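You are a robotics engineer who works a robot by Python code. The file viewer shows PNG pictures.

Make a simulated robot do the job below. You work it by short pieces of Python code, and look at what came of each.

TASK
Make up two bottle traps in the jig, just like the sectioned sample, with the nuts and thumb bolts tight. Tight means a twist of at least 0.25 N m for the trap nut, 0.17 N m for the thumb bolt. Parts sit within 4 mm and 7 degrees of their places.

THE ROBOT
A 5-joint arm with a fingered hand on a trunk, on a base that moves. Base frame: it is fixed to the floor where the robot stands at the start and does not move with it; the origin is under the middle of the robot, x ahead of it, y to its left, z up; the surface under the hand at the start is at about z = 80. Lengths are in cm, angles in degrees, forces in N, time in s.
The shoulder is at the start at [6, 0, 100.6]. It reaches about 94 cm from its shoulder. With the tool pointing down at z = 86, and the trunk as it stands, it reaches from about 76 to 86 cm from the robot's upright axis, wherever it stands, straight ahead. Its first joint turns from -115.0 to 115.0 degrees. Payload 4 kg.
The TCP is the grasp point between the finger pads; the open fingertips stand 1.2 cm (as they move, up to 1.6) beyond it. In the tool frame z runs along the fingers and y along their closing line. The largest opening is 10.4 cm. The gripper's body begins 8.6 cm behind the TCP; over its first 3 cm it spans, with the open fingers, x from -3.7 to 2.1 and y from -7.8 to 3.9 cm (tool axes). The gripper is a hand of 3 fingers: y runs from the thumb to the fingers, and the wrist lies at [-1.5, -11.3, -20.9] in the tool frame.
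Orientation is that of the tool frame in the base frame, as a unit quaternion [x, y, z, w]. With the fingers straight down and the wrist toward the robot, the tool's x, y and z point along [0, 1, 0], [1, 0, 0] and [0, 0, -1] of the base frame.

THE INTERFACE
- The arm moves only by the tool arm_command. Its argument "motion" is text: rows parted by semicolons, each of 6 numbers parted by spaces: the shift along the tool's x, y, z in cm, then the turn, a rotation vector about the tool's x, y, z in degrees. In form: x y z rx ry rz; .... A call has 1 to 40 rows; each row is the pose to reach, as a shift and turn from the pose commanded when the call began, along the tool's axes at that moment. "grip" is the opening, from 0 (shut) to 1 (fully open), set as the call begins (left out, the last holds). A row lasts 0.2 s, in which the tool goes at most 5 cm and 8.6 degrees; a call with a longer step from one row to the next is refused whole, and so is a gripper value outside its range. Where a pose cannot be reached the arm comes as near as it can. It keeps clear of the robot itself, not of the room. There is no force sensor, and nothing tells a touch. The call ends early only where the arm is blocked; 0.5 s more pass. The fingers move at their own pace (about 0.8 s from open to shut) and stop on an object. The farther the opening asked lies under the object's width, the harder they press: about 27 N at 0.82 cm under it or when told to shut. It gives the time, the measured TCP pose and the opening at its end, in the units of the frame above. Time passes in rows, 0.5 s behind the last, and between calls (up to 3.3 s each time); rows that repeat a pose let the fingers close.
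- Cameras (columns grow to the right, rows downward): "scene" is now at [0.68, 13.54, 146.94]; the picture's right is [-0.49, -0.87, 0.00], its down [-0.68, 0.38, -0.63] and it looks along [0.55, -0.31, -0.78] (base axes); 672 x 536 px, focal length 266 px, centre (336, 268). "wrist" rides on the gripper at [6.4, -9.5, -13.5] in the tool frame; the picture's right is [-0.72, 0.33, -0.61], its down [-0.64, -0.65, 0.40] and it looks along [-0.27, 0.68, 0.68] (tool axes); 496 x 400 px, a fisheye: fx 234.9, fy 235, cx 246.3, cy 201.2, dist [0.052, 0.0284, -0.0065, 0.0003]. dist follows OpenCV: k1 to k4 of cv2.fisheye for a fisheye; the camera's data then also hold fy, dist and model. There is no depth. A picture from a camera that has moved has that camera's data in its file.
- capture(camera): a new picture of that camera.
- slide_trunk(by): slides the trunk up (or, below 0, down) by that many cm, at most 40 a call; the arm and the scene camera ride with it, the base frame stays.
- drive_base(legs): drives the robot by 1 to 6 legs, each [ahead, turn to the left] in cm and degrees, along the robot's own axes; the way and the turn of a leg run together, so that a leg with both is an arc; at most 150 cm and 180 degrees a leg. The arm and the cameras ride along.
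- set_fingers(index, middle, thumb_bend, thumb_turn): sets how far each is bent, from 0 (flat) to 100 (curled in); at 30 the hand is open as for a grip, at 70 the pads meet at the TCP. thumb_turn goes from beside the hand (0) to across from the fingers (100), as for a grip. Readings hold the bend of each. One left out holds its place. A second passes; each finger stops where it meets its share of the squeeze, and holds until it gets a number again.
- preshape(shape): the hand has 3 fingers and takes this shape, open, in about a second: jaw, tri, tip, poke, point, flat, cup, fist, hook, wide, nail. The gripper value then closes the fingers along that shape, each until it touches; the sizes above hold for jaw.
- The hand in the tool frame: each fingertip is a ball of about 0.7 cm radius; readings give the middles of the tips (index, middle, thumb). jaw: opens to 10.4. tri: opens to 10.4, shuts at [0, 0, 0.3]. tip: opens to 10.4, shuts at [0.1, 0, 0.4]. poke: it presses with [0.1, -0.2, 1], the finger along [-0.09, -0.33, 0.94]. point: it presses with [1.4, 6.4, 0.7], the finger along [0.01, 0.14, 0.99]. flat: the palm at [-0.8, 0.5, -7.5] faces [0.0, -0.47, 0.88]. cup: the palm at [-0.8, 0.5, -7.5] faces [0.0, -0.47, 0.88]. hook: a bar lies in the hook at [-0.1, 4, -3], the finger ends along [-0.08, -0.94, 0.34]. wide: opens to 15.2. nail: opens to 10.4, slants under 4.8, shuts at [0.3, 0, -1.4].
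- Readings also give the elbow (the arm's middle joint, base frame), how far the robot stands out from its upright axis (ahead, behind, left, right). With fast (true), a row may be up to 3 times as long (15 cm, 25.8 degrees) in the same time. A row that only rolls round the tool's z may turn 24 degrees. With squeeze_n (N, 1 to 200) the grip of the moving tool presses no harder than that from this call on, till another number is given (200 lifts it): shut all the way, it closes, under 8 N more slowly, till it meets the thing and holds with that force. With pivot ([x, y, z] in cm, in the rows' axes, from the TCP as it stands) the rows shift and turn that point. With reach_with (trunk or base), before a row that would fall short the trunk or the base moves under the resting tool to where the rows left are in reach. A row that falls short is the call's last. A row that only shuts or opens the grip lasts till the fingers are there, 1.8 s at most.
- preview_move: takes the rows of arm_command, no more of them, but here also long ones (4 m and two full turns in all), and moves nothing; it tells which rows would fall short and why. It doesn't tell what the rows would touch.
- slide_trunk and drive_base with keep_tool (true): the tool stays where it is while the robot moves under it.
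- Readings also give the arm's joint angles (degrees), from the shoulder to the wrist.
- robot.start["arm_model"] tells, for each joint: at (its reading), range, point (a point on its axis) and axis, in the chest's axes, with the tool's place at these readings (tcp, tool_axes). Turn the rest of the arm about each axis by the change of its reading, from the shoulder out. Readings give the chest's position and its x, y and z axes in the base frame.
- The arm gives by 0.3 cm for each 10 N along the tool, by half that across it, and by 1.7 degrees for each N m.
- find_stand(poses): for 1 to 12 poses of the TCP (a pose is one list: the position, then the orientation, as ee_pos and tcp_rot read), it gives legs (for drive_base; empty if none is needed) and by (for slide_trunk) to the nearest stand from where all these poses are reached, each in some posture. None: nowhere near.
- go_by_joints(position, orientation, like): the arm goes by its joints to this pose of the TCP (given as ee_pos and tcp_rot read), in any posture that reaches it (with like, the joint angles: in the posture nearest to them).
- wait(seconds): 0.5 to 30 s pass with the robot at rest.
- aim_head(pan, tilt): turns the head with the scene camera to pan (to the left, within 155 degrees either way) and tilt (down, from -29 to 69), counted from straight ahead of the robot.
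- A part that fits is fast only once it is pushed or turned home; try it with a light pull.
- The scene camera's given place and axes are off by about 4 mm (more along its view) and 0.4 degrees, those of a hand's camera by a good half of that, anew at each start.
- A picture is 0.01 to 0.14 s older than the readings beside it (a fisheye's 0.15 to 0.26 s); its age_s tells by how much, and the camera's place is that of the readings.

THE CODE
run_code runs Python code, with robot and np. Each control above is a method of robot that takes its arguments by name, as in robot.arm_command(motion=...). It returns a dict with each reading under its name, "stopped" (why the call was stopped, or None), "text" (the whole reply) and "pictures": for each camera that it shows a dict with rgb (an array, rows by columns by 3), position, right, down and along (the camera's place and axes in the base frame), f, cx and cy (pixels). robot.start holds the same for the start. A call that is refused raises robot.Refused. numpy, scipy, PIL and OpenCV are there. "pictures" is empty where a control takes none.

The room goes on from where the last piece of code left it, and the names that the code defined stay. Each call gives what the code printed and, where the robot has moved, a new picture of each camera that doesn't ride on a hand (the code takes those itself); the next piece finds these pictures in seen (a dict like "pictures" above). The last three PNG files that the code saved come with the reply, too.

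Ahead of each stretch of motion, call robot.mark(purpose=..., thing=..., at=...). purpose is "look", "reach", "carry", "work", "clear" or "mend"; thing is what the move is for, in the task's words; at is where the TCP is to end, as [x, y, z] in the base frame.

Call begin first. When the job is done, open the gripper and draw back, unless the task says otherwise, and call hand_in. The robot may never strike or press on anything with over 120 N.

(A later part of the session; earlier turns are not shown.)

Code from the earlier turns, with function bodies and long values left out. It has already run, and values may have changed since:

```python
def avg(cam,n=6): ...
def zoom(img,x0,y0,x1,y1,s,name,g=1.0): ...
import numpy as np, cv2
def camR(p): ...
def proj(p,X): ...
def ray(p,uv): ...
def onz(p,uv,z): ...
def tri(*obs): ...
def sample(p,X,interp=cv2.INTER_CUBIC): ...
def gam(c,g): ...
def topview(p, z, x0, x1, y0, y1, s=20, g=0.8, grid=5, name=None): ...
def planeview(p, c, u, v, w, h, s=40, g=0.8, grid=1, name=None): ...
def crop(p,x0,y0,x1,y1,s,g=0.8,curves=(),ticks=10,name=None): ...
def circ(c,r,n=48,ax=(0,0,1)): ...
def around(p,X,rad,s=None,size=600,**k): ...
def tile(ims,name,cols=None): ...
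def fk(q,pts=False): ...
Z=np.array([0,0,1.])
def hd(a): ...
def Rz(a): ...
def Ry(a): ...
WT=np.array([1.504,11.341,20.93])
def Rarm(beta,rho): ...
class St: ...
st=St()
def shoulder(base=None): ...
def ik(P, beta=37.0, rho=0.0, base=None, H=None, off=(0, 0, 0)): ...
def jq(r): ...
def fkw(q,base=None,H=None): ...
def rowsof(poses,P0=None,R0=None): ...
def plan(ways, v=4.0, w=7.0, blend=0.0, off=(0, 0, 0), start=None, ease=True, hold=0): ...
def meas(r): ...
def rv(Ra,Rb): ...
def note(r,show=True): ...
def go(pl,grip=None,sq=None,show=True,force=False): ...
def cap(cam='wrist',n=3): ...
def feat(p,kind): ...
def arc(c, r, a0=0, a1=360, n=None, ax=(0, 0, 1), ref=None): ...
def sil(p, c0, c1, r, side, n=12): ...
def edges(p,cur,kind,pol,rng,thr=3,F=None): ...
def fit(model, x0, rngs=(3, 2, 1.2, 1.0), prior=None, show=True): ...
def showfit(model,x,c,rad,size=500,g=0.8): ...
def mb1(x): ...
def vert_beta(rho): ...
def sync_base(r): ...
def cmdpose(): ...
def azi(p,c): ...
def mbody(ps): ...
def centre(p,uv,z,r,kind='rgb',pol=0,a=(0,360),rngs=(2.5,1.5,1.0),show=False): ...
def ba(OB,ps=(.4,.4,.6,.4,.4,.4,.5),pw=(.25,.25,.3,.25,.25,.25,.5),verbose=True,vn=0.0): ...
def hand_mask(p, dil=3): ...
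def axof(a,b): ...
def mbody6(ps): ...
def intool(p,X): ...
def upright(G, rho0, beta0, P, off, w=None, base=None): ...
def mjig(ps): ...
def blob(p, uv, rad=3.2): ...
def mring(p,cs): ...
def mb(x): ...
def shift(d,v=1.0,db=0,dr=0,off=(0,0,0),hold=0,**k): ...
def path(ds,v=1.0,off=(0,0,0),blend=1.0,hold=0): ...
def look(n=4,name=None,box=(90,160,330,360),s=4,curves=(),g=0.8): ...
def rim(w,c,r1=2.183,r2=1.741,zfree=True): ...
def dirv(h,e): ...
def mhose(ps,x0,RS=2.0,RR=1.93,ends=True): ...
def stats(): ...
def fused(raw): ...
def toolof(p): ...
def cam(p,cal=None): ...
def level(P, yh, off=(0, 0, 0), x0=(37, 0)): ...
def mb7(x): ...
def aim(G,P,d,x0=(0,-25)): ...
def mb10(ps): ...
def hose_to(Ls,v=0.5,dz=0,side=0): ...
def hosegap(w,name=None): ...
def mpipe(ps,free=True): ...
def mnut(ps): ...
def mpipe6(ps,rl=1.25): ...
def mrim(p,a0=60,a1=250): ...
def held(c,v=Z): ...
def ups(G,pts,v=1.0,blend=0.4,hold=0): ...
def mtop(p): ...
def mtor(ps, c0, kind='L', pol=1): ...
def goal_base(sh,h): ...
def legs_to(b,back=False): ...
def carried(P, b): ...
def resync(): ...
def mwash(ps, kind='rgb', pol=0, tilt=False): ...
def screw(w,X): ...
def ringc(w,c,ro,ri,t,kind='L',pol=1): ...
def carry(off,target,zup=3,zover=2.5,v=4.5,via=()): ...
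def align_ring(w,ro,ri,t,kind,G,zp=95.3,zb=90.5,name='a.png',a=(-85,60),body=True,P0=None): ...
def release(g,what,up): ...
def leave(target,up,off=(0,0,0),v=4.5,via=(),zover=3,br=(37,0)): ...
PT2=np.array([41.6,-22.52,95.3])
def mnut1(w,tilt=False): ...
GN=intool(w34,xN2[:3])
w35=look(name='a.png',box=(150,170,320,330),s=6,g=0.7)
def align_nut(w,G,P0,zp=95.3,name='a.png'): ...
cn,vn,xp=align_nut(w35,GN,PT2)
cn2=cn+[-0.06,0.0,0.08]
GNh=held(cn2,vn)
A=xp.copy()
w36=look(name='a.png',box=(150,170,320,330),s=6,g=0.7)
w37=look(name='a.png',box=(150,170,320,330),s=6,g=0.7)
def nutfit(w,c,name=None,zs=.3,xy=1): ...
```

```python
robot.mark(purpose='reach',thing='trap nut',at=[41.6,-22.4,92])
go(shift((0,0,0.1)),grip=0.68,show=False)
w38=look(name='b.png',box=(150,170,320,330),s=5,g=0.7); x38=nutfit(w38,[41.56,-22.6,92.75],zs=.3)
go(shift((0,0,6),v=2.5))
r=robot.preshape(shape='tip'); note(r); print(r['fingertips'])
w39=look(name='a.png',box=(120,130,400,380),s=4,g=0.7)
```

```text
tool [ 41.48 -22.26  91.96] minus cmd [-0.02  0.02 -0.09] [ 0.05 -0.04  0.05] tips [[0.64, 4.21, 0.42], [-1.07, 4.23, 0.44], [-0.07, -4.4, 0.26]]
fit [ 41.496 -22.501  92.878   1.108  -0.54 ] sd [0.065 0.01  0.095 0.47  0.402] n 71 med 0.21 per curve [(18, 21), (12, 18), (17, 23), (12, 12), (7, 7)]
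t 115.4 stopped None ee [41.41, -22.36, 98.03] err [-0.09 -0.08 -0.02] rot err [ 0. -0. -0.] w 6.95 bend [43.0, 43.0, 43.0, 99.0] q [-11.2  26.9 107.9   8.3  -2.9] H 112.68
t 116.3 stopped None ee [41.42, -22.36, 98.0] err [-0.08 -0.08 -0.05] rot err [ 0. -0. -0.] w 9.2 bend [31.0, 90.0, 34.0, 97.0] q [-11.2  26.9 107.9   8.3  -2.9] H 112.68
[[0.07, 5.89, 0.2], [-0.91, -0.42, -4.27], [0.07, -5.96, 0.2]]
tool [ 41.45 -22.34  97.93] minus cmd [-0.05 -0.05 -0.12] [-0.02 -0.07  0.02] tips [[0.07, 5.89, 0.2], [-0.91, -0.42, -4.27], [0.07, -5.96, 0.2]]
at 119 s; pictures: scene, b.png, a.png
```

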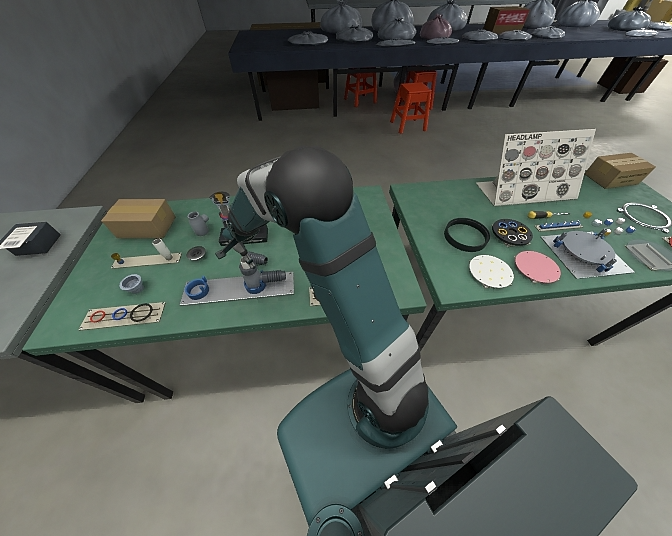

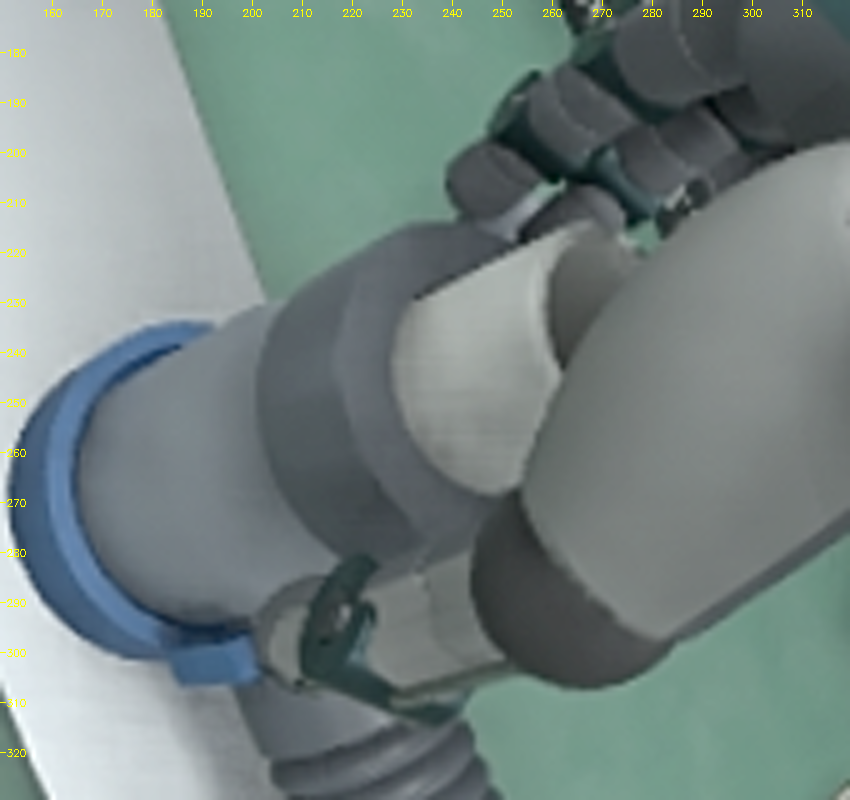

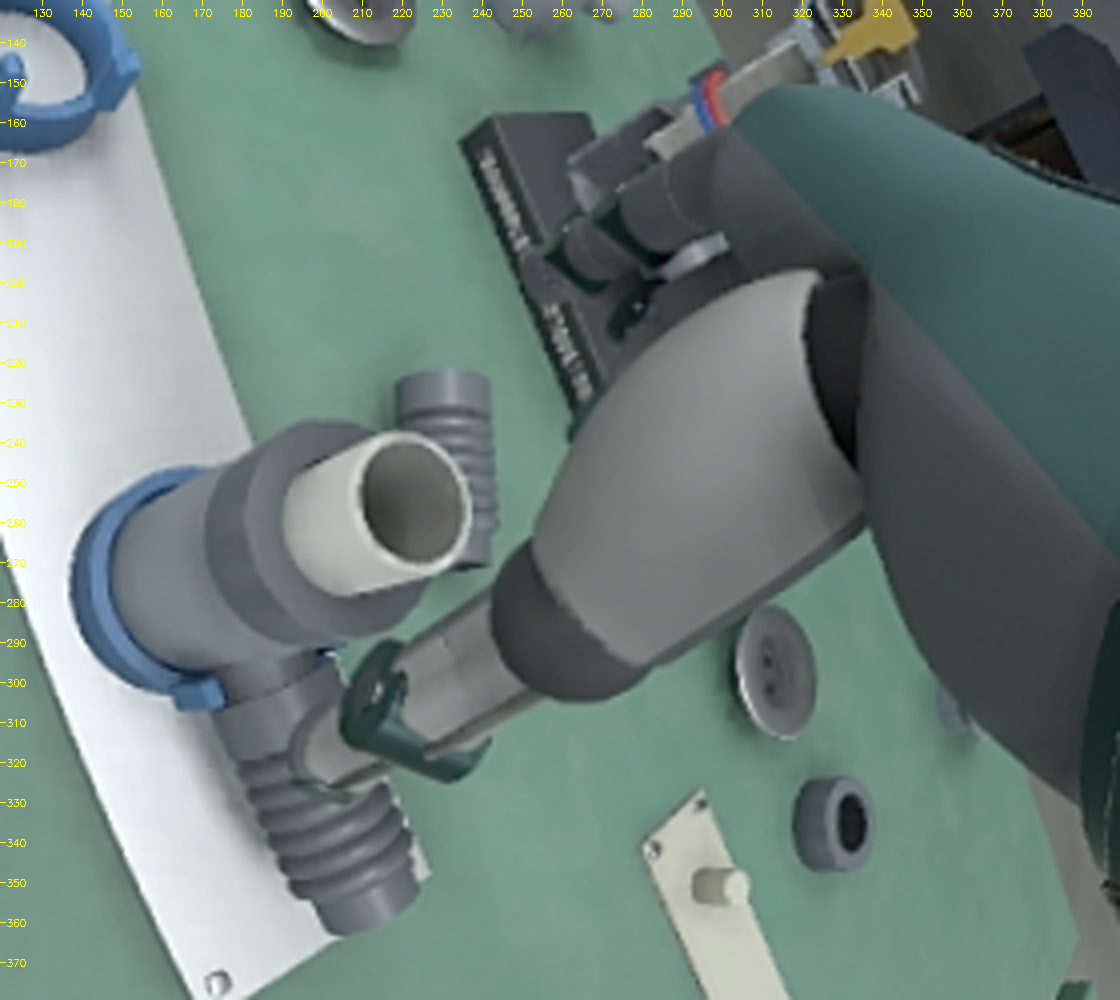

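```python
r=robot.set_fingers(index=42,middle=25,thumb_bend=42,thumb_turn=100); note(r); print(r['fingertips'],r['shape'])
w40=look(name='a.png',box=(120,130,400,380),s=4,g=0.7)
x40=nutfit(w39,[41.5,-22.5,92.8],'b.png',zs=.3); xt=fit(mtop(w39),[41.6,-22.55,95.3],prior=[1,1,.01])
def vb(rho): return np.degrees(np.arctan2(np.tan(np.radians(37)),np.cos(np.radians(rho))))
NC=np.array([41.55,-22.55,91.6])
for rho in (-60,-45,-30,0,30,45,60):
    k=ik(NC,vb(rho),rho,off=(0.05,-0.1,0.35)); R=k['R']; yh=np.degrees(np.arctan2(R[1,1],R[0,1]))
    print(rho,round(vb(rho),1),'y heading',yh.round(1),'y z',R[2,1].round(3),'tilt',np.degrees(np.arcsin(R[2,0])).round(1),k['q'].round(0),k['ok'],'cam',(k['P']+R@[6.4,-9.5,-13.5]).round(1),'wrist',(k['P']-R@WT).round(1))
```

```text
t 121.8 stopped None ee [41.42, -22.35, 98.0] err [-0.08 -0.07 -0.05] rot err [ 0.1  0.  -0. ] w 7.71 bend [39.0, 86.0, 43.0, 99.0] q [-11.2  26.9 107.8   8.3  -2.9] H 112.68
[[0.59, 4.74, 0.43], [-1.03, -0.11, -3.66], [0.01, -4.46, 0.27]] fingers
tool [ 41.47 -22.33  97.95] minus cmd [-0.03 -0.04 -0.1 ] [ 0.   -0.06  0.02] tips [[0.59, 4.74, 0.43], [-1.03, -0.11, -3.66], [0.01, -4.46, 0.27]]
fit [ 41.29  -22.529  93.302   0.492  -0.219] sd [0.028 0.005 0.058 0.209 0.218] n 81 med 0.11 per curve [(21, 21), (18, 18), (22, 23), (12, 12), (3, 7)]
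fit [ 41.774 -22.638  95.297] sd [0.005 0.003 0.005] n 89 med 0.1 per curve [(60, 60), (26, 26)]
-60 56.4 y heading 72.6 y z 0.0 tilt -46.2 [-15.  34. 122. -33. -60.] True cam [ 25.  -27.2  96.6] wrist [ 24.6 -29.  107.5]
-45 46.8 y heading 62.3 y z 0.0 tilt -31.0 [-14.  33. 116. -16. -45.] True cam [ 26.  -25.  100.2] wrist [ 27.8 -28.  110.6]
-30 41.0 y heading 50.5 y z 0.0 tilt -19.2 [-13.  33. 112.  -6. -30.] True cam [ 27.4 -23.1 102.6] wrist [ 30.1 -27.7 112.2]
0 37.0 y heading 24.8 y z 0.0 tilt 0.0 [-11.  34. 109.   0.   0.] True cam [ 30.4 -20.7 105.4] wrist [ 32.  -28.7 112.9]
30 41.0 y heading -0.4 y z 0.0 tilt 19.2 [ -9.  33. 114.  -8.  30.] True cam [ 32.2 -21.  106.8] wrist [ 30.2 -30.9 111.2]
45 46.8 y heading -11.8 y z 0.0 tilt 31.0 [ -8.  34. 119. -20.  45.] True cam [ 32.  -22.3 106.7] wrist [ 28.  -32.3 109. ]
60 56.4 y heading -21.5 y z 0.0 tilt 46.2 [ -8.  37. 125. -38.  60.] True cam [ 30.8 -24.3 105.8] wrist [ 25.1 -33.7 105.2]
at 122 s; pictures: scene, a.png, b.png
```

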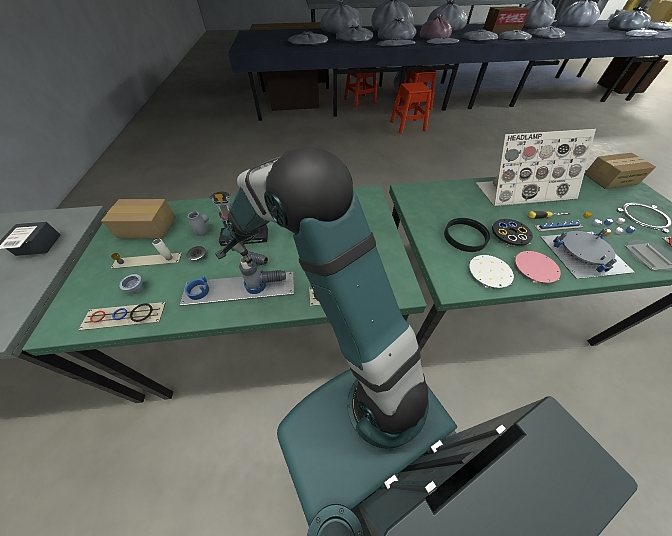

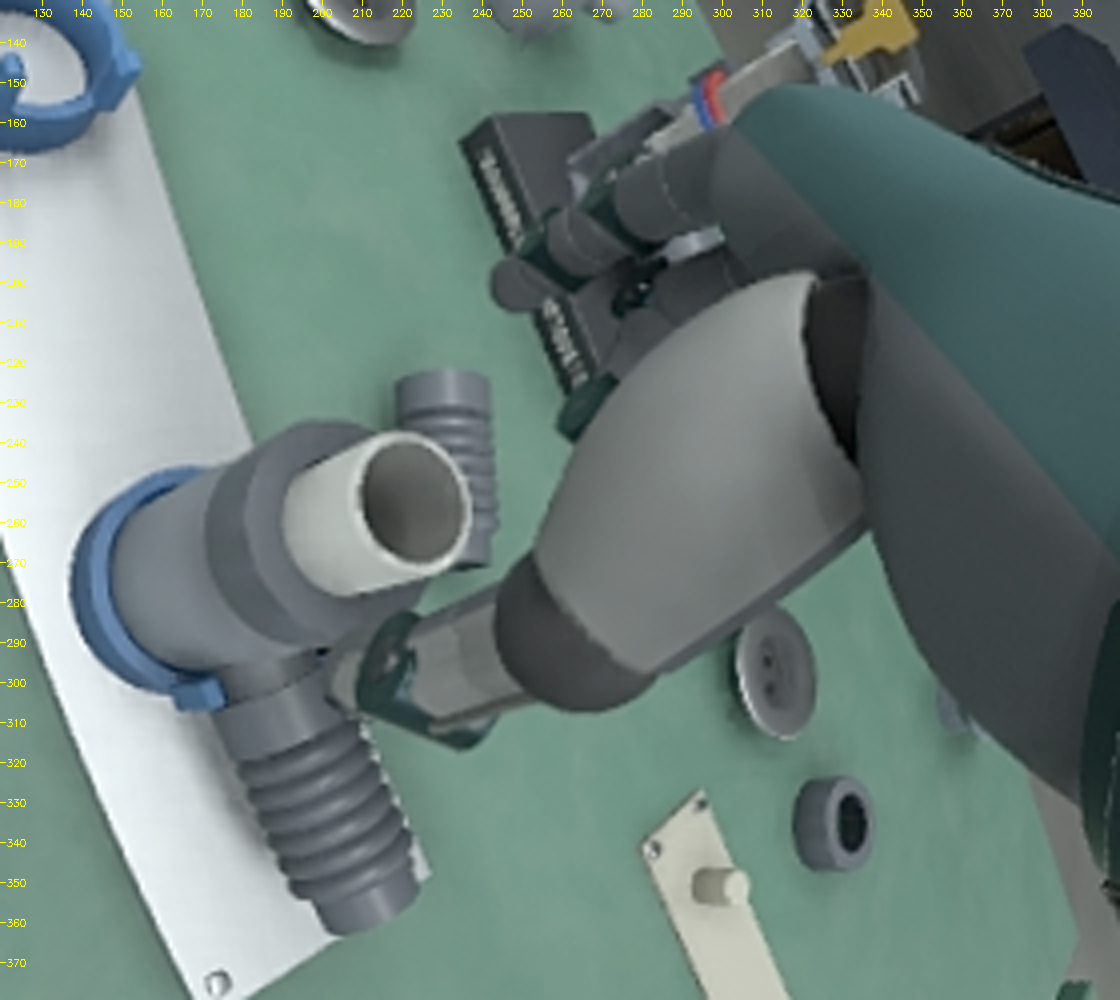

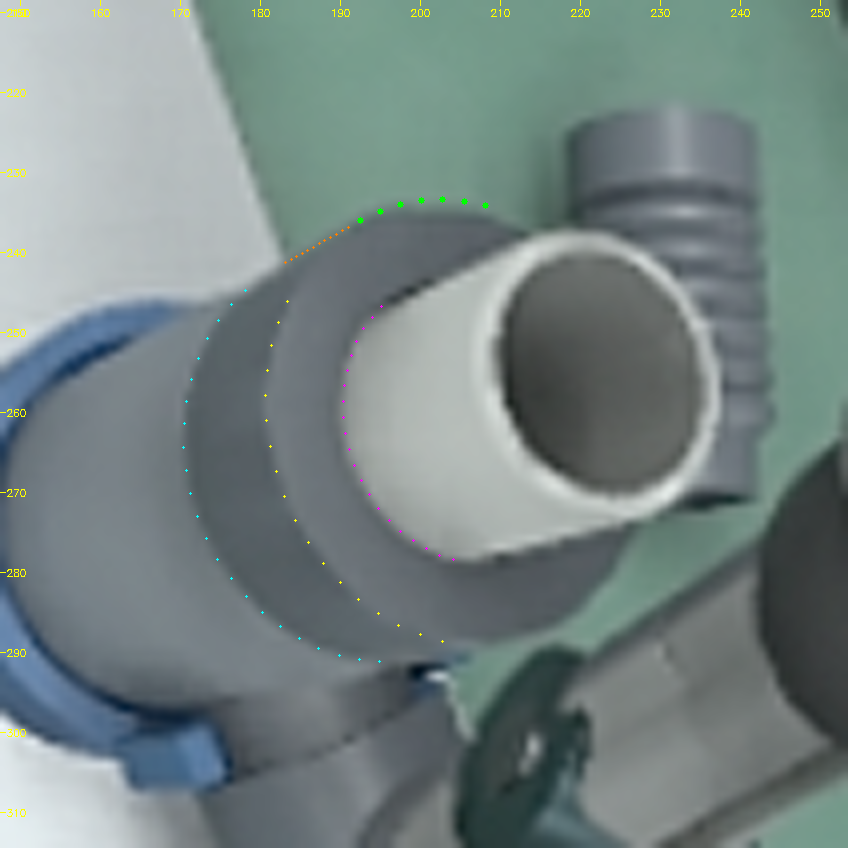

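```python
r=robot.preshape(shape='jaw'); note(r); print(r['fingertips'],r['shape'])
```

```text
t 122.7 stopped None ee [41.42, -22.35, 98.0] err [-0.08 -0.07 -0.05] rot err [ 0.1  0.  -0. ] w 9.96 bend [30.0, 34.0, 30.0, 97.0] q [-11.2  26.9 107.8   8.3  -2.9] H 112.68
[[0.58, 5.78, 0.27], [-1.1, 5.47, 0.36], [0.02, -5.9, 0.18]] jaw
at 123 s; pictures: scene
```

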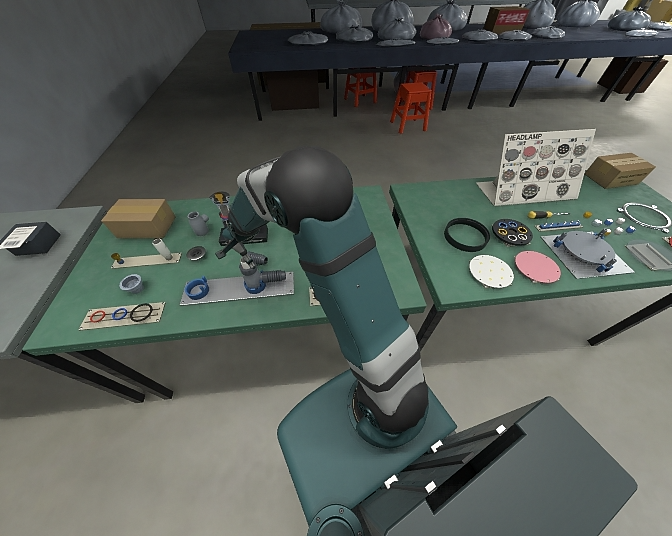

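```python
OFFS=np.array([0.3,-0.05,0.36]); ULINE=np.array([0.093,0.995,0.02]); ULINE/=np.linalg.norm(ULINE)
from scipy.optimize import brentq
def lb(rho,u=None):
    u=ULINE if u is None else u
    return brentq(lambda b:(Rarm(b,rho)@u)[2],5,85)
def swing(C,r0,r1,z0,z1,w=8.0,off=None,u=None,n=12,pre=()):
    off=OFFS if off is None else off
    ways=list(pre)+[(C[0],C[1],z0+(z1-z0)*s,lb(r0+(r1-r0)*s,u),r0+(r1-r0)*s) for s in np.linspace(0,1,n+1)[1:]]
    return plan(ways,off=off,w=w,v=3)
def uhead(R,u=None): 
    d=R@(ULINE if u is None else u); return np.degrees(np.arctan2(d[1],d[0]))
NC=np.array([41.55,-22.57]); zp=91.6
c0=st.P+st.R@OFFS
go(swing(NC,st.rho,-55,c0[2],zp))
r=robot.set_fingers(index=70,thumb_bend=70); note(r); print(r['fingertips'])
w41=look(name='a.png',box=(120,130,400,380),s=4,g=0.7); s41=cam(cap('scene')); around(s41,[41.6,-22.6,90],12,name='c.png')
```

```text
t 125.3 stopped None ee [41.67, -22.4, 91.93] err [ 0.15  0.14 -0.14] rot err [0.1 0.  0. ] w 10.4 bend [30.0, 30.0, 30.0, 97.0] q [-14.3  34.9 122.9 -36.7 -55. ] H 112.68
t 126.6 stopped None ee [41.62, -22.45, 91.94] err [ 0.1   0.09 -0.13] rot err [0.1 0.  0. ] w 4.88 bend [47.0, 30.0, 36.0, 98.0] q [-14.3  34.8 123.  -36.6 -55. ] H 112.68
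[[0.8, 3.22, 0.8], [-1.11, 5.84, 0.39], [0.31, -3.06, 0.59]]
tool [ 41.56 -22.45  91.98] minus cmd [ 0.04  0.09 -0.09] [-0.   -0.03 -0.  ] tips [[0.8, 3.22, 0.8], [-1.11, 5.84, 0.39], [0.31, -3.06, 0.59]]
at 127 s; pictures: scene, a.png, c.png
```

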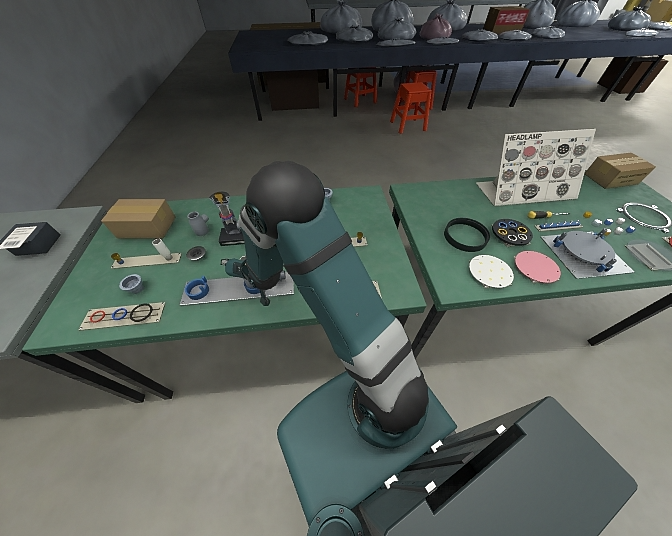

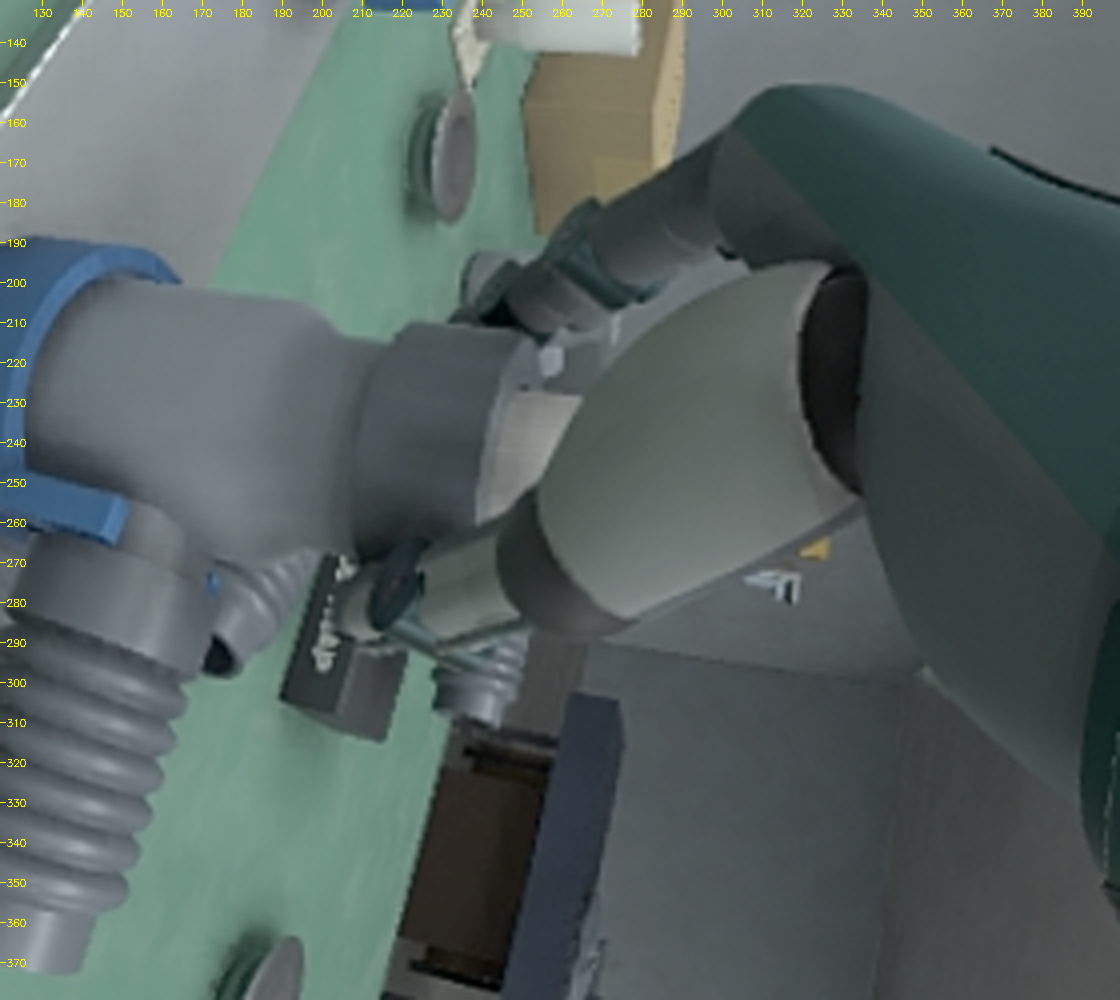

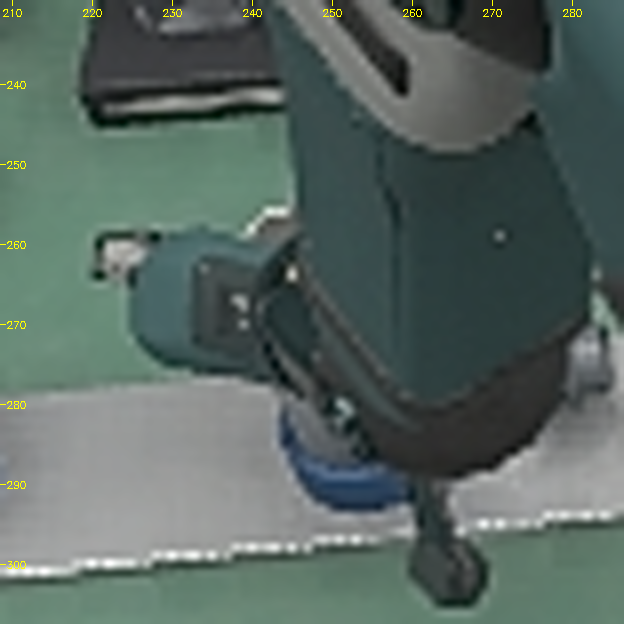

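```python
def nutside(w,A,z0,name=None,zb=90.5):
    # body's axis from its outline, then the nut's height
    def m(x):
        c=np.array([x[0],x[1],x[2]]); az=azi(w,c); b=np.array([x[3],x[4],zb])
        return [(w,arc(c,2.603,az+125,az+215,n=16),'L',-1),(w,arc(c-Z*2.33,2.603,az+125,az+215,n=16),'L',1),(w,sil(w,c-Z*.4,c-Z*1.9,2.603,1),'rgb',0),(w,arc(c,1.67,az+125,az+215,n=12),'L',-1)]
    x=fit(m,[A[0],A[1],z0,A[0],A[1]],prior=[.15,.15,1,1,1],rngs=(5,3,2,1.2,1),show=False)
    def mj(y):
        c=np.array([y[0],y[1],y[2]]); az=azi(w,c)
        return [(w,arc(c,2.92,az+100,az+190,n=16),'br',1),(w,arc(c,3.6,az+30,az+110,n=16),'br',-1)]
    y=fit(mj,[41.58,-22.5,83.3],prior=[.15,.15,1],rngs=(5,3,2,1.2,1),show=False) if A[1]<-10 else fit(mj,[44.4,-2.7,83.3],prior=[.15,.15,1],rngs=(5,3,2,1.2,1),show=False)
    print('nut top',x[:3].round(2),'jig ring',y.round(2),'height over ring',(x[2]-y[2]).round(2))
    im=around(w,[A[0],A[1],88],6.5,size=600,name=name,curves=[k[1][0] for k in m(x)+mj(y)],g=0.7)
    return x[2],im
z,im=nutside(w41,NC,92.75,'b.png')
def pinch():
    t=np.array(st.r['fingertips']); u=t[0]-t[2]; return (t[0]+t[2])/2,u/np.linalg.norm(u)
def stroke(r1,dz,w=8.0,C=None):
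    off,u=pinch(); u=u*0.5+ULINE*0.5; u/=np.linalg.norm(u); c=st.P+st.R@off; h0=uhead(st.R,u)
    go(swing(c[:2] if C is None else C,st.rho,r1,c[2],c[2]+dz,off=off,u=u,w=w)); print('turned',round(h0-uhead(st.R,u),1),'pinch z',c[2].round(2),'tips',st.r['fingertips'])
robot.mark(purpose='work',thing='trap nut',at=[41.6,-22.5,91.5])
stroke(55,-0.25)
w42=look(name='a.png',box=(120,130,400,380),s=4,g=0.7)
```

```text
nut top [ 41.55 -22.34  92.79] jig ring [ 41.58 -22.48  83.5 ] height over ring 9.3
t 130.6 stopped None ee [41.43, -23.16, 91.36] err [0.12 0.08 0.22] rot err [ 0.2 -0.1  0. ] w 4.72 bend [46.0, 30.0, 36.0, 98.0] q [ -8.   35.1 122.3 -27.8  55.1] H 112.68
turned 85.9 pinch z 91.19 tips [[0.91, 3.17, 0.9], [-1.11, 5.84, 0.39], [0.4, -2.98, 0.63]]
tool [ 41.44 -23.14  91.36] minus cmd [0.14 0.09 0.23] [ 0.2  -0.11 -0.02] tips [[0.91, 3.17, 0.9], [-1.11, 5.84, 0.39], [0.4, -2.98, 0.63]]
at 131 s; pictures: scene, b.png, a.png
```

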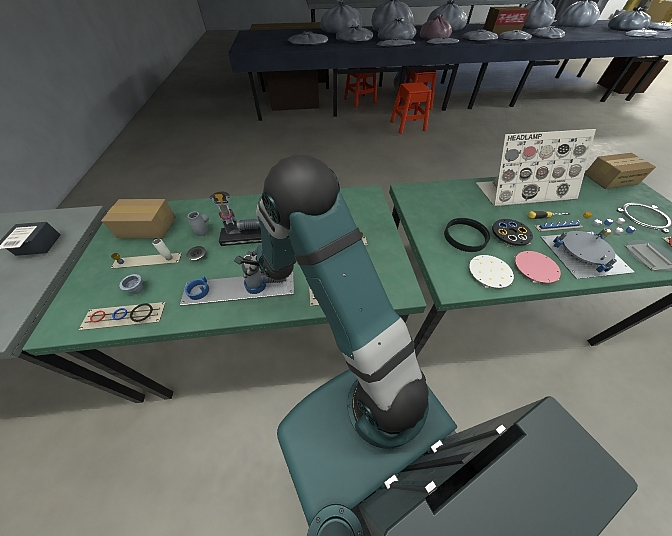

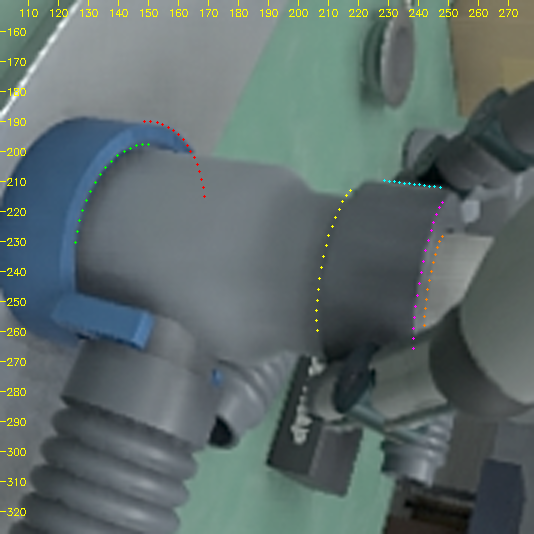

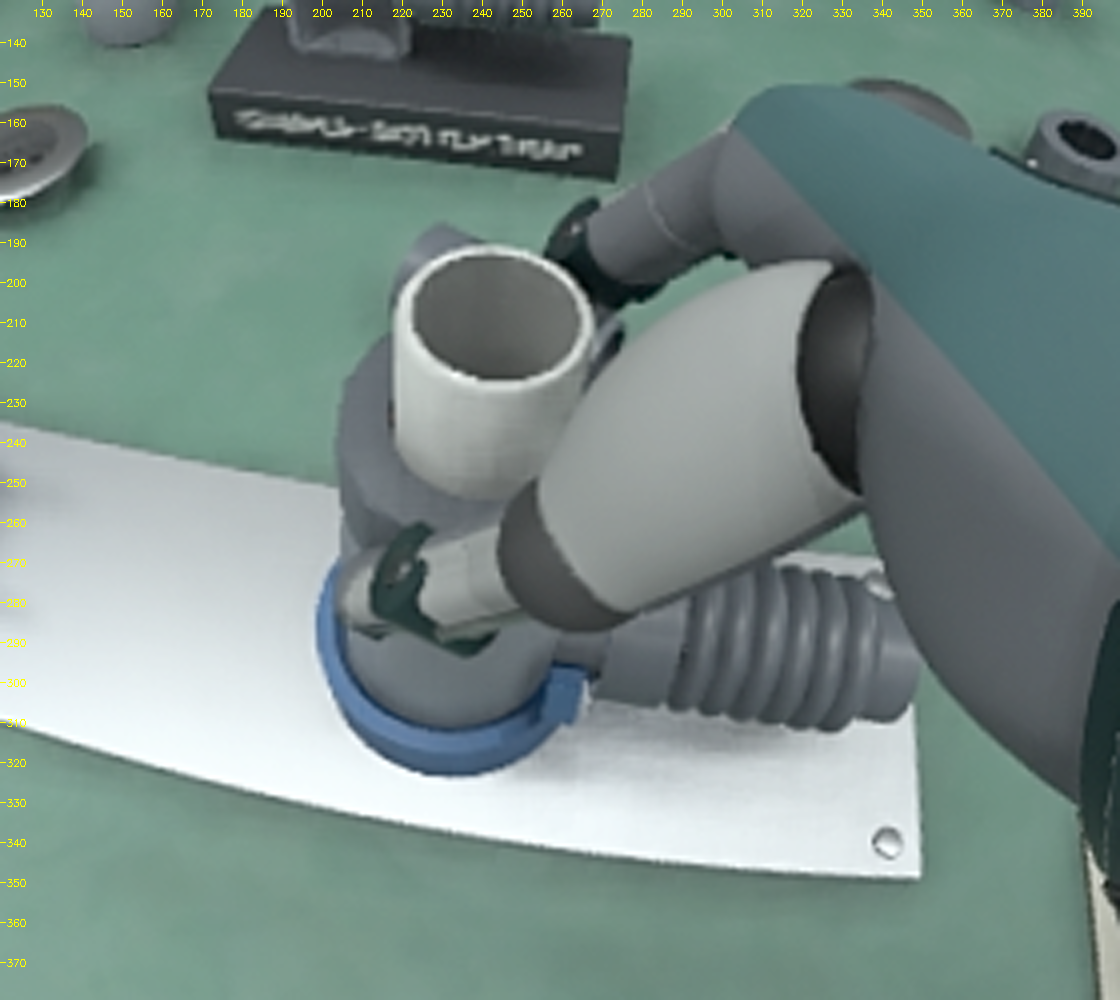

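```python
OFFS=np.array([0.42,0.03,0.52])
def reopen(C,z,r0=-55,op=41):
    r=robot.set_fingers(index=op,thumb_bend=op); note(r,False); t0=r['fingertips']
    c=st.P+st.R@OFFS
    go(swing(C,st.rho,r0,c[2],z,w=8.4),show=False)
    r=robot.set_fingers(index=70,thumb_bend=70); note(r,False); print('open',t0[0],t0[2],'shut',r['fingertips'][0],r['fingertips'][2])
reopen(NC,91.55)
w43=look(); z,im=nutside(w43,NC,92.75)
tile([crop(w,150,190,280,290,6,g=0.7) for w in (w41,w43)],'a.png')
```

```text
open [0.76, 4.07, 0.7] [0.31, -3.22, 0.51] shut [0.81, 3.77, 0.58] [0.1, -2.59, 0.48]
tool [ 41.39 -22.77  92.16] minus cmd [-0.07 -0.15 -0.06] [-0.05  0.   -0.03] tips [[0.81, 3.77, 0.58], [-1.11, 5.84, 0.39], [0.1, -2.59, 0.48]]
nut top [ 40.69 -22.7   93.1 ] jig ring [ 41.61 -22.5   83.53] height over ring 9.57
at 137 s; pictures: scene, a.png
```

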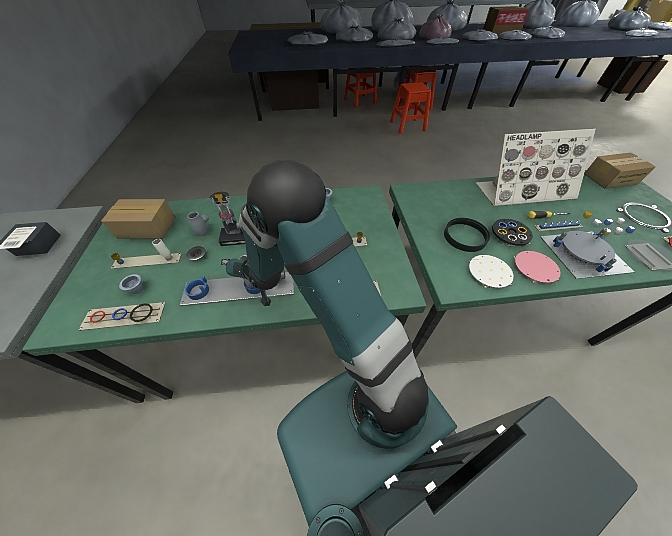

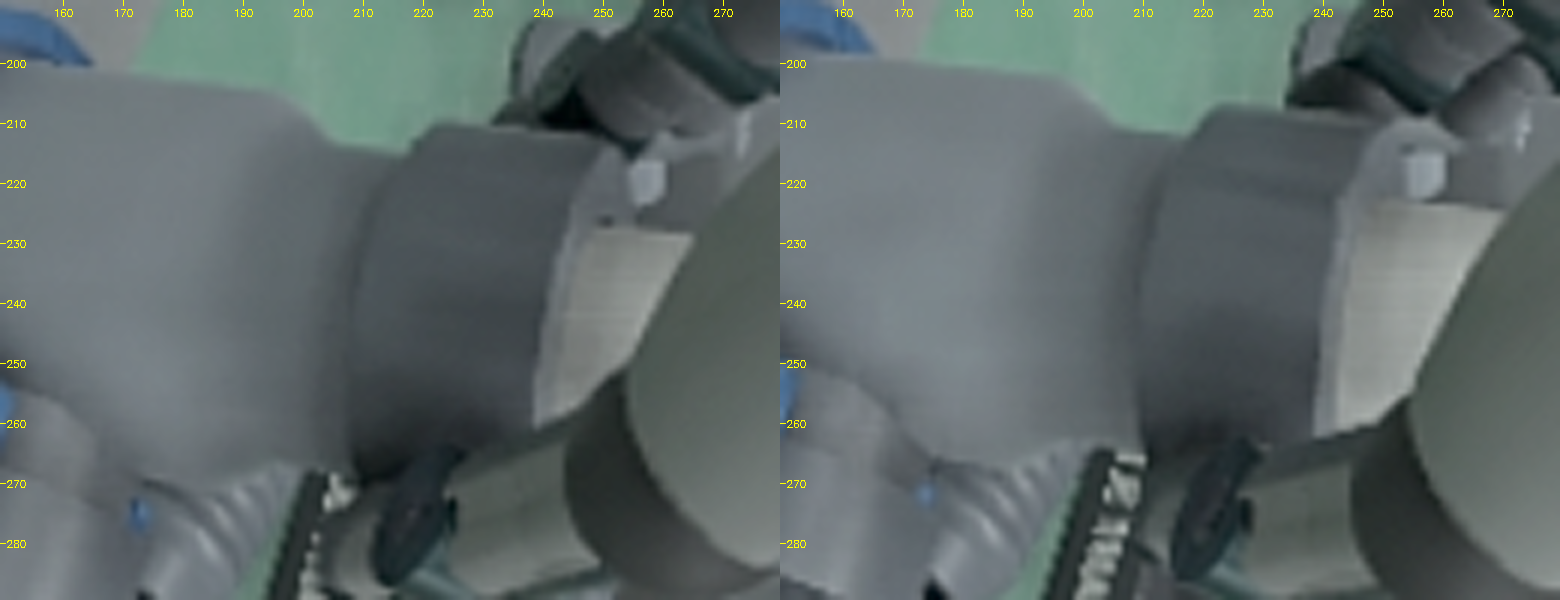

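```python
robot.mark(purpose='mend',thing='trap nut',at=list(st.P.round(1)))
go(shift((0,0,0)),grip=0.72); print(st.r['fingertips'])
w44=look(); z,im=nutside(w44,NC,92.75)
r=robot.set_fingers(index=70,thumb_bend=70); note(r); print(r['fingertips'])
w45=look(); z,im=nutside(w45,NC,92.75)
tile([crop(w,120,190,280,290,5,g=0.7) for w in (w41,w43,w44,w45)],'a.png',2)
```

```text
t 137.8 stopped None ee [41.6, -22.58, 92.16] err [ 0.14  0.04 -0.05] rot err [0.1 0.  0.1] w 7.7 bend [48.0, 35.0, 43.0, 99.0] q [-14.2  34.5 123.2 -36.6 -55. ] H 112.68
[[0.95, 3.35, 0.61], [-1.14, 5.24, 0.39], [0.11, -3.28, 0.35]]
tool [ 41.61 -22.58  92.21] minus cmd [ 0.15  0.04 -0.  ] [ 0.02 -0.09 -0.03] tips [[0.95, 3.35, 0.61], [-1.14, 5.24, 0.39], [0.11, -3.28, 0.35]]
nut top [ 41.89 -22.44  92.84] jig ring [ 41.57 -22.47  83.6 ] height over ring 9.24
t 139.1 stopped None ee [41.27, -22.7, 92.08] err [-0.19 -0.08 -0.13] rot err [ 0.1 -0.  -0. ] w 4.87 bend [45.0, 41.0, 61.0, 100.0] q [-14.2  34.4 123.5 -36.6 -55. ] H 112.68
[[0.89, 3.69, 0.69], [-1.11, 4.53, 0.4], [-0.02, -2.69, 0.6]]
tool [ 41.36 -22.7   92.1 ] minus cmd [-0.1  -0.08 -0.11] [-0.03  0.04 -0.06] tips [[0.89, 3.69, 0.69], [-1.11, 4.53, 0.4], [-0.02, -2.69, 0.6]]
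nut top [ 41.48 -22.25  92.83] jig ring [ 41.55 -22.47  83.46] height over ring 9.37
at 139 s; pictures: scene, a.png
```

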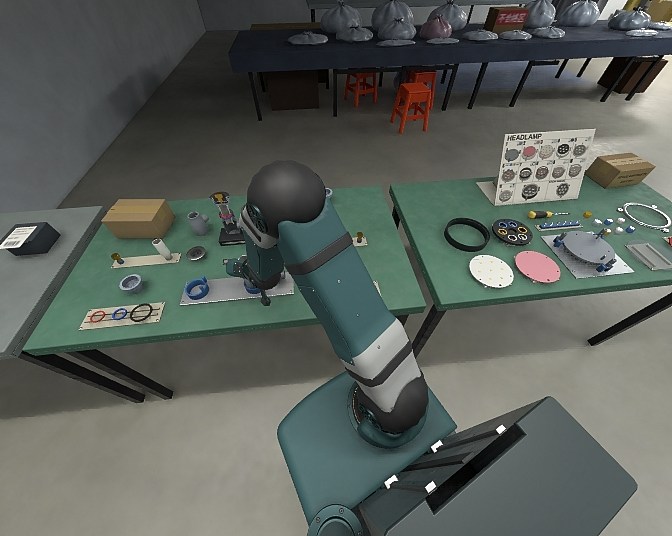

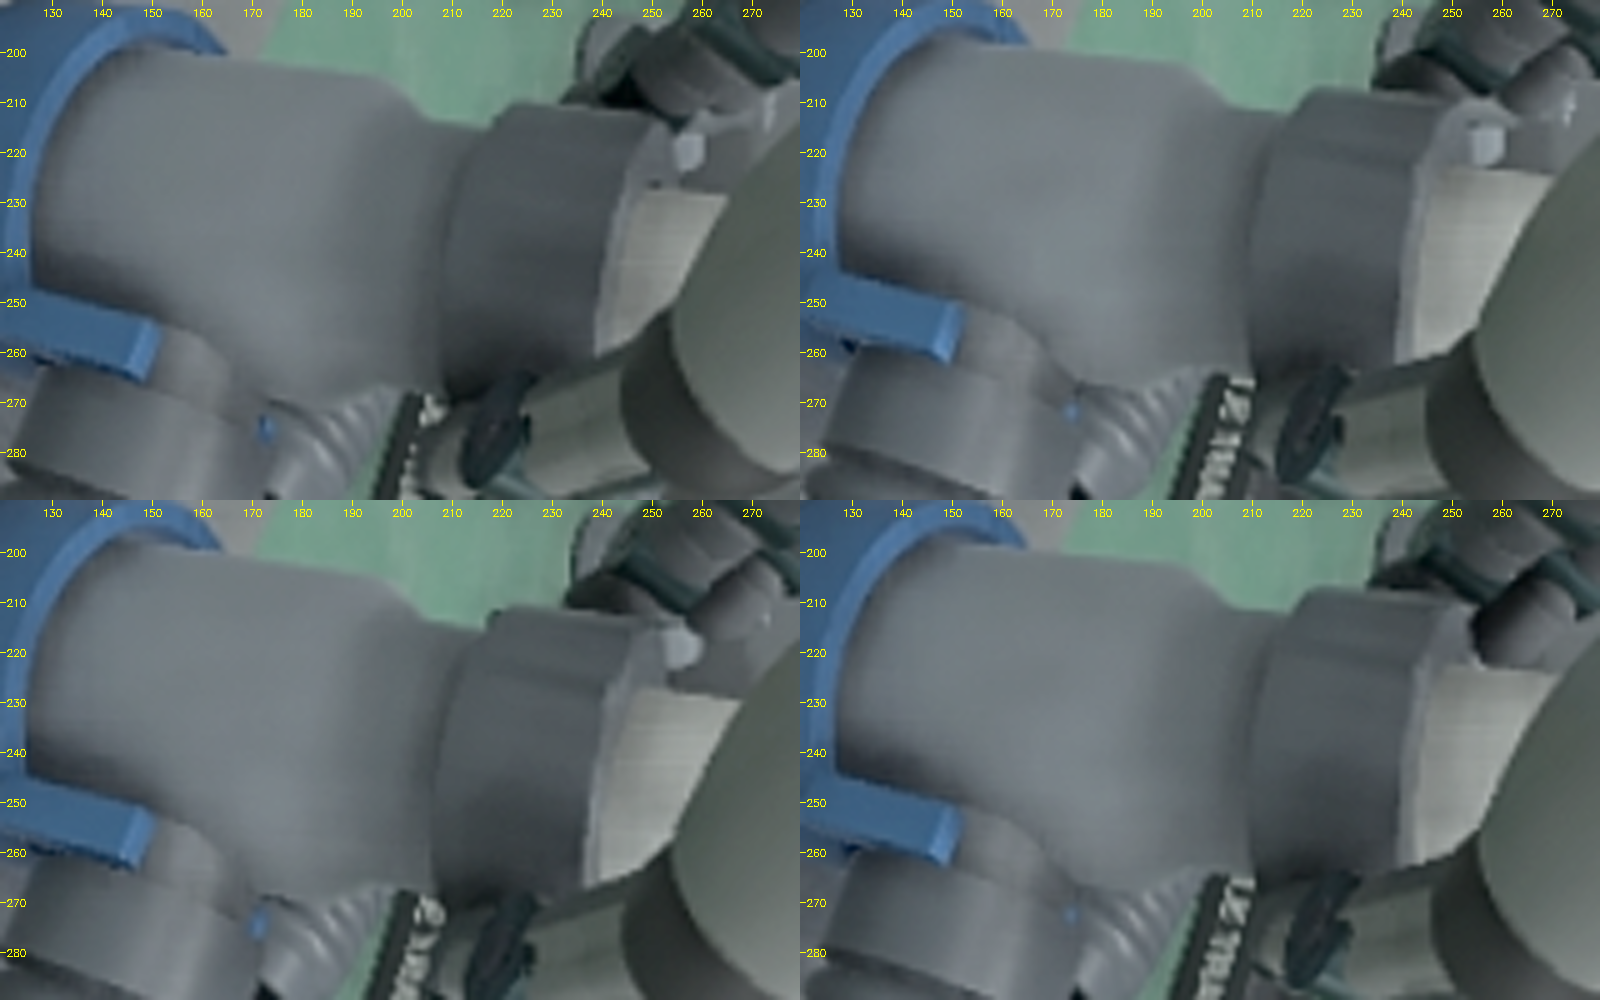

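```python
r=robot.set_fingers(index=30,middle=30,thumb_bend=30); note(r); print(r['fingertips'])
w46=look(); z,im=nutside(w46,NC,92.75)
tile([crop(w,120,190,280,290,5,g=0.7) for w in (w41,w46)],'a.png',2)
```

```text
t 140.3 stopped None ee [41.47, -22.54, 92.11] err [ 0.01  0.08 -0.1 ] rot err [ 0.2 -0.2 -0. ] w 9.08 bend [35.0, 30.0, 35.0, 99.0] q [-14.2  34.5 123.3 -36.7 -55. ] H 112.68
[[0.66, 4.95, 0.54], [-1.1, 5.89, 0.4], [-0.33, -5.65, 0.17]]
tool [ 41.53 -22.56  92.16] minus cmd [ 0.07  0.07 -0.05] [ 0.07 -0.12 -0.04] tips [[0.66, 4.95, 0.54], [-1.1, 5.89, 0.4], [-0.33, -5.65, 0.17]]
nut top [ 41.48 -22.56  92.72] jig ring [ 41.63 -22.47  83.51] height over ring 9.21
at 140 s; pictures: scene, a.png
```

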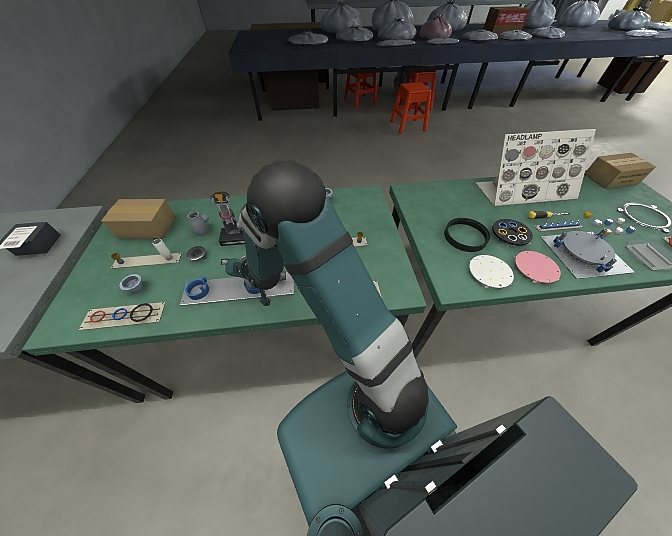

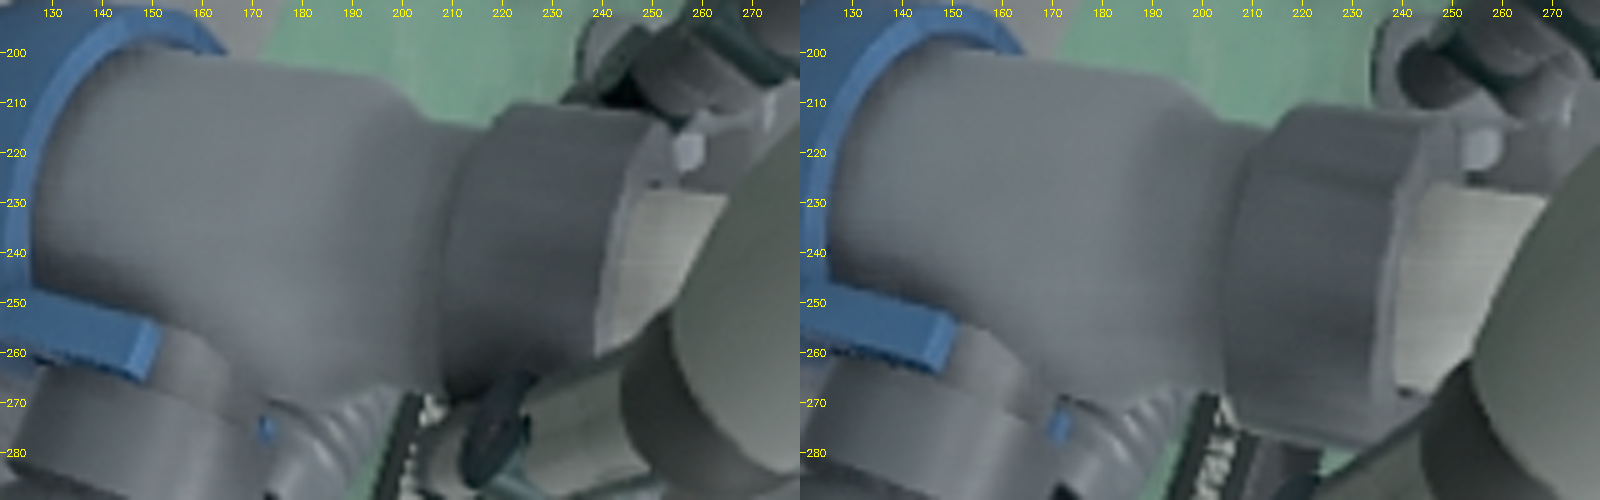

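```python
robot.mark(purpose='work',thing='trap nut',at=[41.6,-22.5,91.5])
r=robot.set_fingers(index=70,thumb_bend=70); note(r); print(r['fingertips'],pinch())
w47=look(); z,im=nutside(w47,NC,92.75)
if abs(pinch()[0][1])<0.3:
    stroke(55,-0.3); w48=look()
    r=robot.set_fingers(index=30,thumb_bend=28); note(r); print(r['fingertips'])
    w49=look()
    tile([crop(w,150,170,330,330,4,g=0.7) for w in (w42,w48,w49)],'a.png')
```

```text
t 141.6 stopped None ee [41.5, -22.7, 92.21] err [ 0.04 -0.08 -0.  ] rot err [ 0.  -0.  -0.2] w 4.89 bend [46.0, 30.0, 35.0, 100.0] q [-14.2  34.4 123.3 -36.6 -55. ] H 112.68
[[0.82, 3.42, 0.83], [-1.1, 5.89, 0.4], [0.01, -2.97, 0.66]] (array([0.415, 0.225, 0.745]), array([0.126, 0.992, 0.026]))
tool [ 41.52 -22.65  92.22] minus cmd [ 0.06 -0.03  0.01] [ 0.05 -0.09 -0.13] tips [[0.82, 3.42, 0.83], [-1.1, 5.89, 0.4], [0.01, -2.97, 0.66]]
nut top [ 41.93 -22.19  92.73] jig ring [ 41.61 -22.5   83.6 ] height over ring 9.13
t 145.6 stopped None ee [41.17, -23.01, 91.47] err [-0.15  0.1   0.02] rot err [ 0.3 -0.3 -0.1] w 4.75 bend [46.0, 30.0, 36.0, 100.0] q [ -8.2  34.6 122.1 -25.8  55.2] H 112.68
turned 85.9 pinch z 91.41 tips [[0.87, 3.29, 0.76], [-1.1, 5.89, 0.4], [-0.04, -2.74, 0.65]]
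tool [ 41.17 -23.01  91.46] minus cmd [-0.15  0.1   0.01] [ 0.23 -0.18 -0.02] tips [[0.87, 3.29, 0.76], [-1.1, 5.89, 0.4], [-0.04, -2.74, 0.65]]
t 146.9 stopped None ee [41.3, -23.1, 91.47] err [-0.02  0.01  0.02] rot err [ 0.1 -0.2  0. ] w 9.58 bend [34.0, 30.0, 35.0, 100.0] q [ -8.1  34.7 122.  -25.8  55. ] H 112.68
[[0.63, 5.04, 0.44], [-1.1, 5.89, 0.4], [-0.47, -5.87, 0.09]]
tool [ 41.27 -23.06  91.37] minus cmd [-0.05  0.05 -0.08] [ 0.07 -0.13  0.08] tips [[0.63, 5.04, 0.44], [-1.1, 5.89, 0.4], [-0.47, -5.87, 0.09]]
at 147 s; pictures: scene
```

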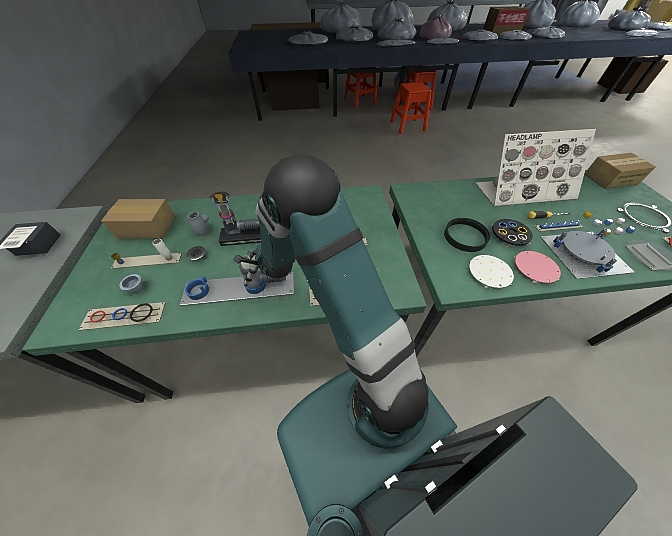

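```python
OFFS=np.array([0.42,0.15,0.7])
def back(C,z,r0=-55):
    c=st.P+st.R@OFFS; go(swing(C,st.rho,r0,c[2],z,w=8.4),show=False)
back(NC,91.35)
w50=look(); z,im=nutside(w50,NC,92.65)
tile([crop(w,120,190,280,290,5,g=0.7) for w in (w46,w50)]+[crop(w,170,180,330,280,5,g=0.7) for w in (w42,w49)],'b.png',2)
```

```text
tool [ 41.31 -22.55  92.14] minus cmd [0.01 0.15 0.01] [-0.05  0.06  0.05] tips [[0.57, 5.84, 0.28], [-1.1, 5.89, 0.4], [-0.56, -5.91, 0.1]]
nut top [ 41.52 -22.51  92.73] jig ring [ 41.61 -22.43  83.56] height over ring 9.16
at 151 s; pictures: scene, b.png
```

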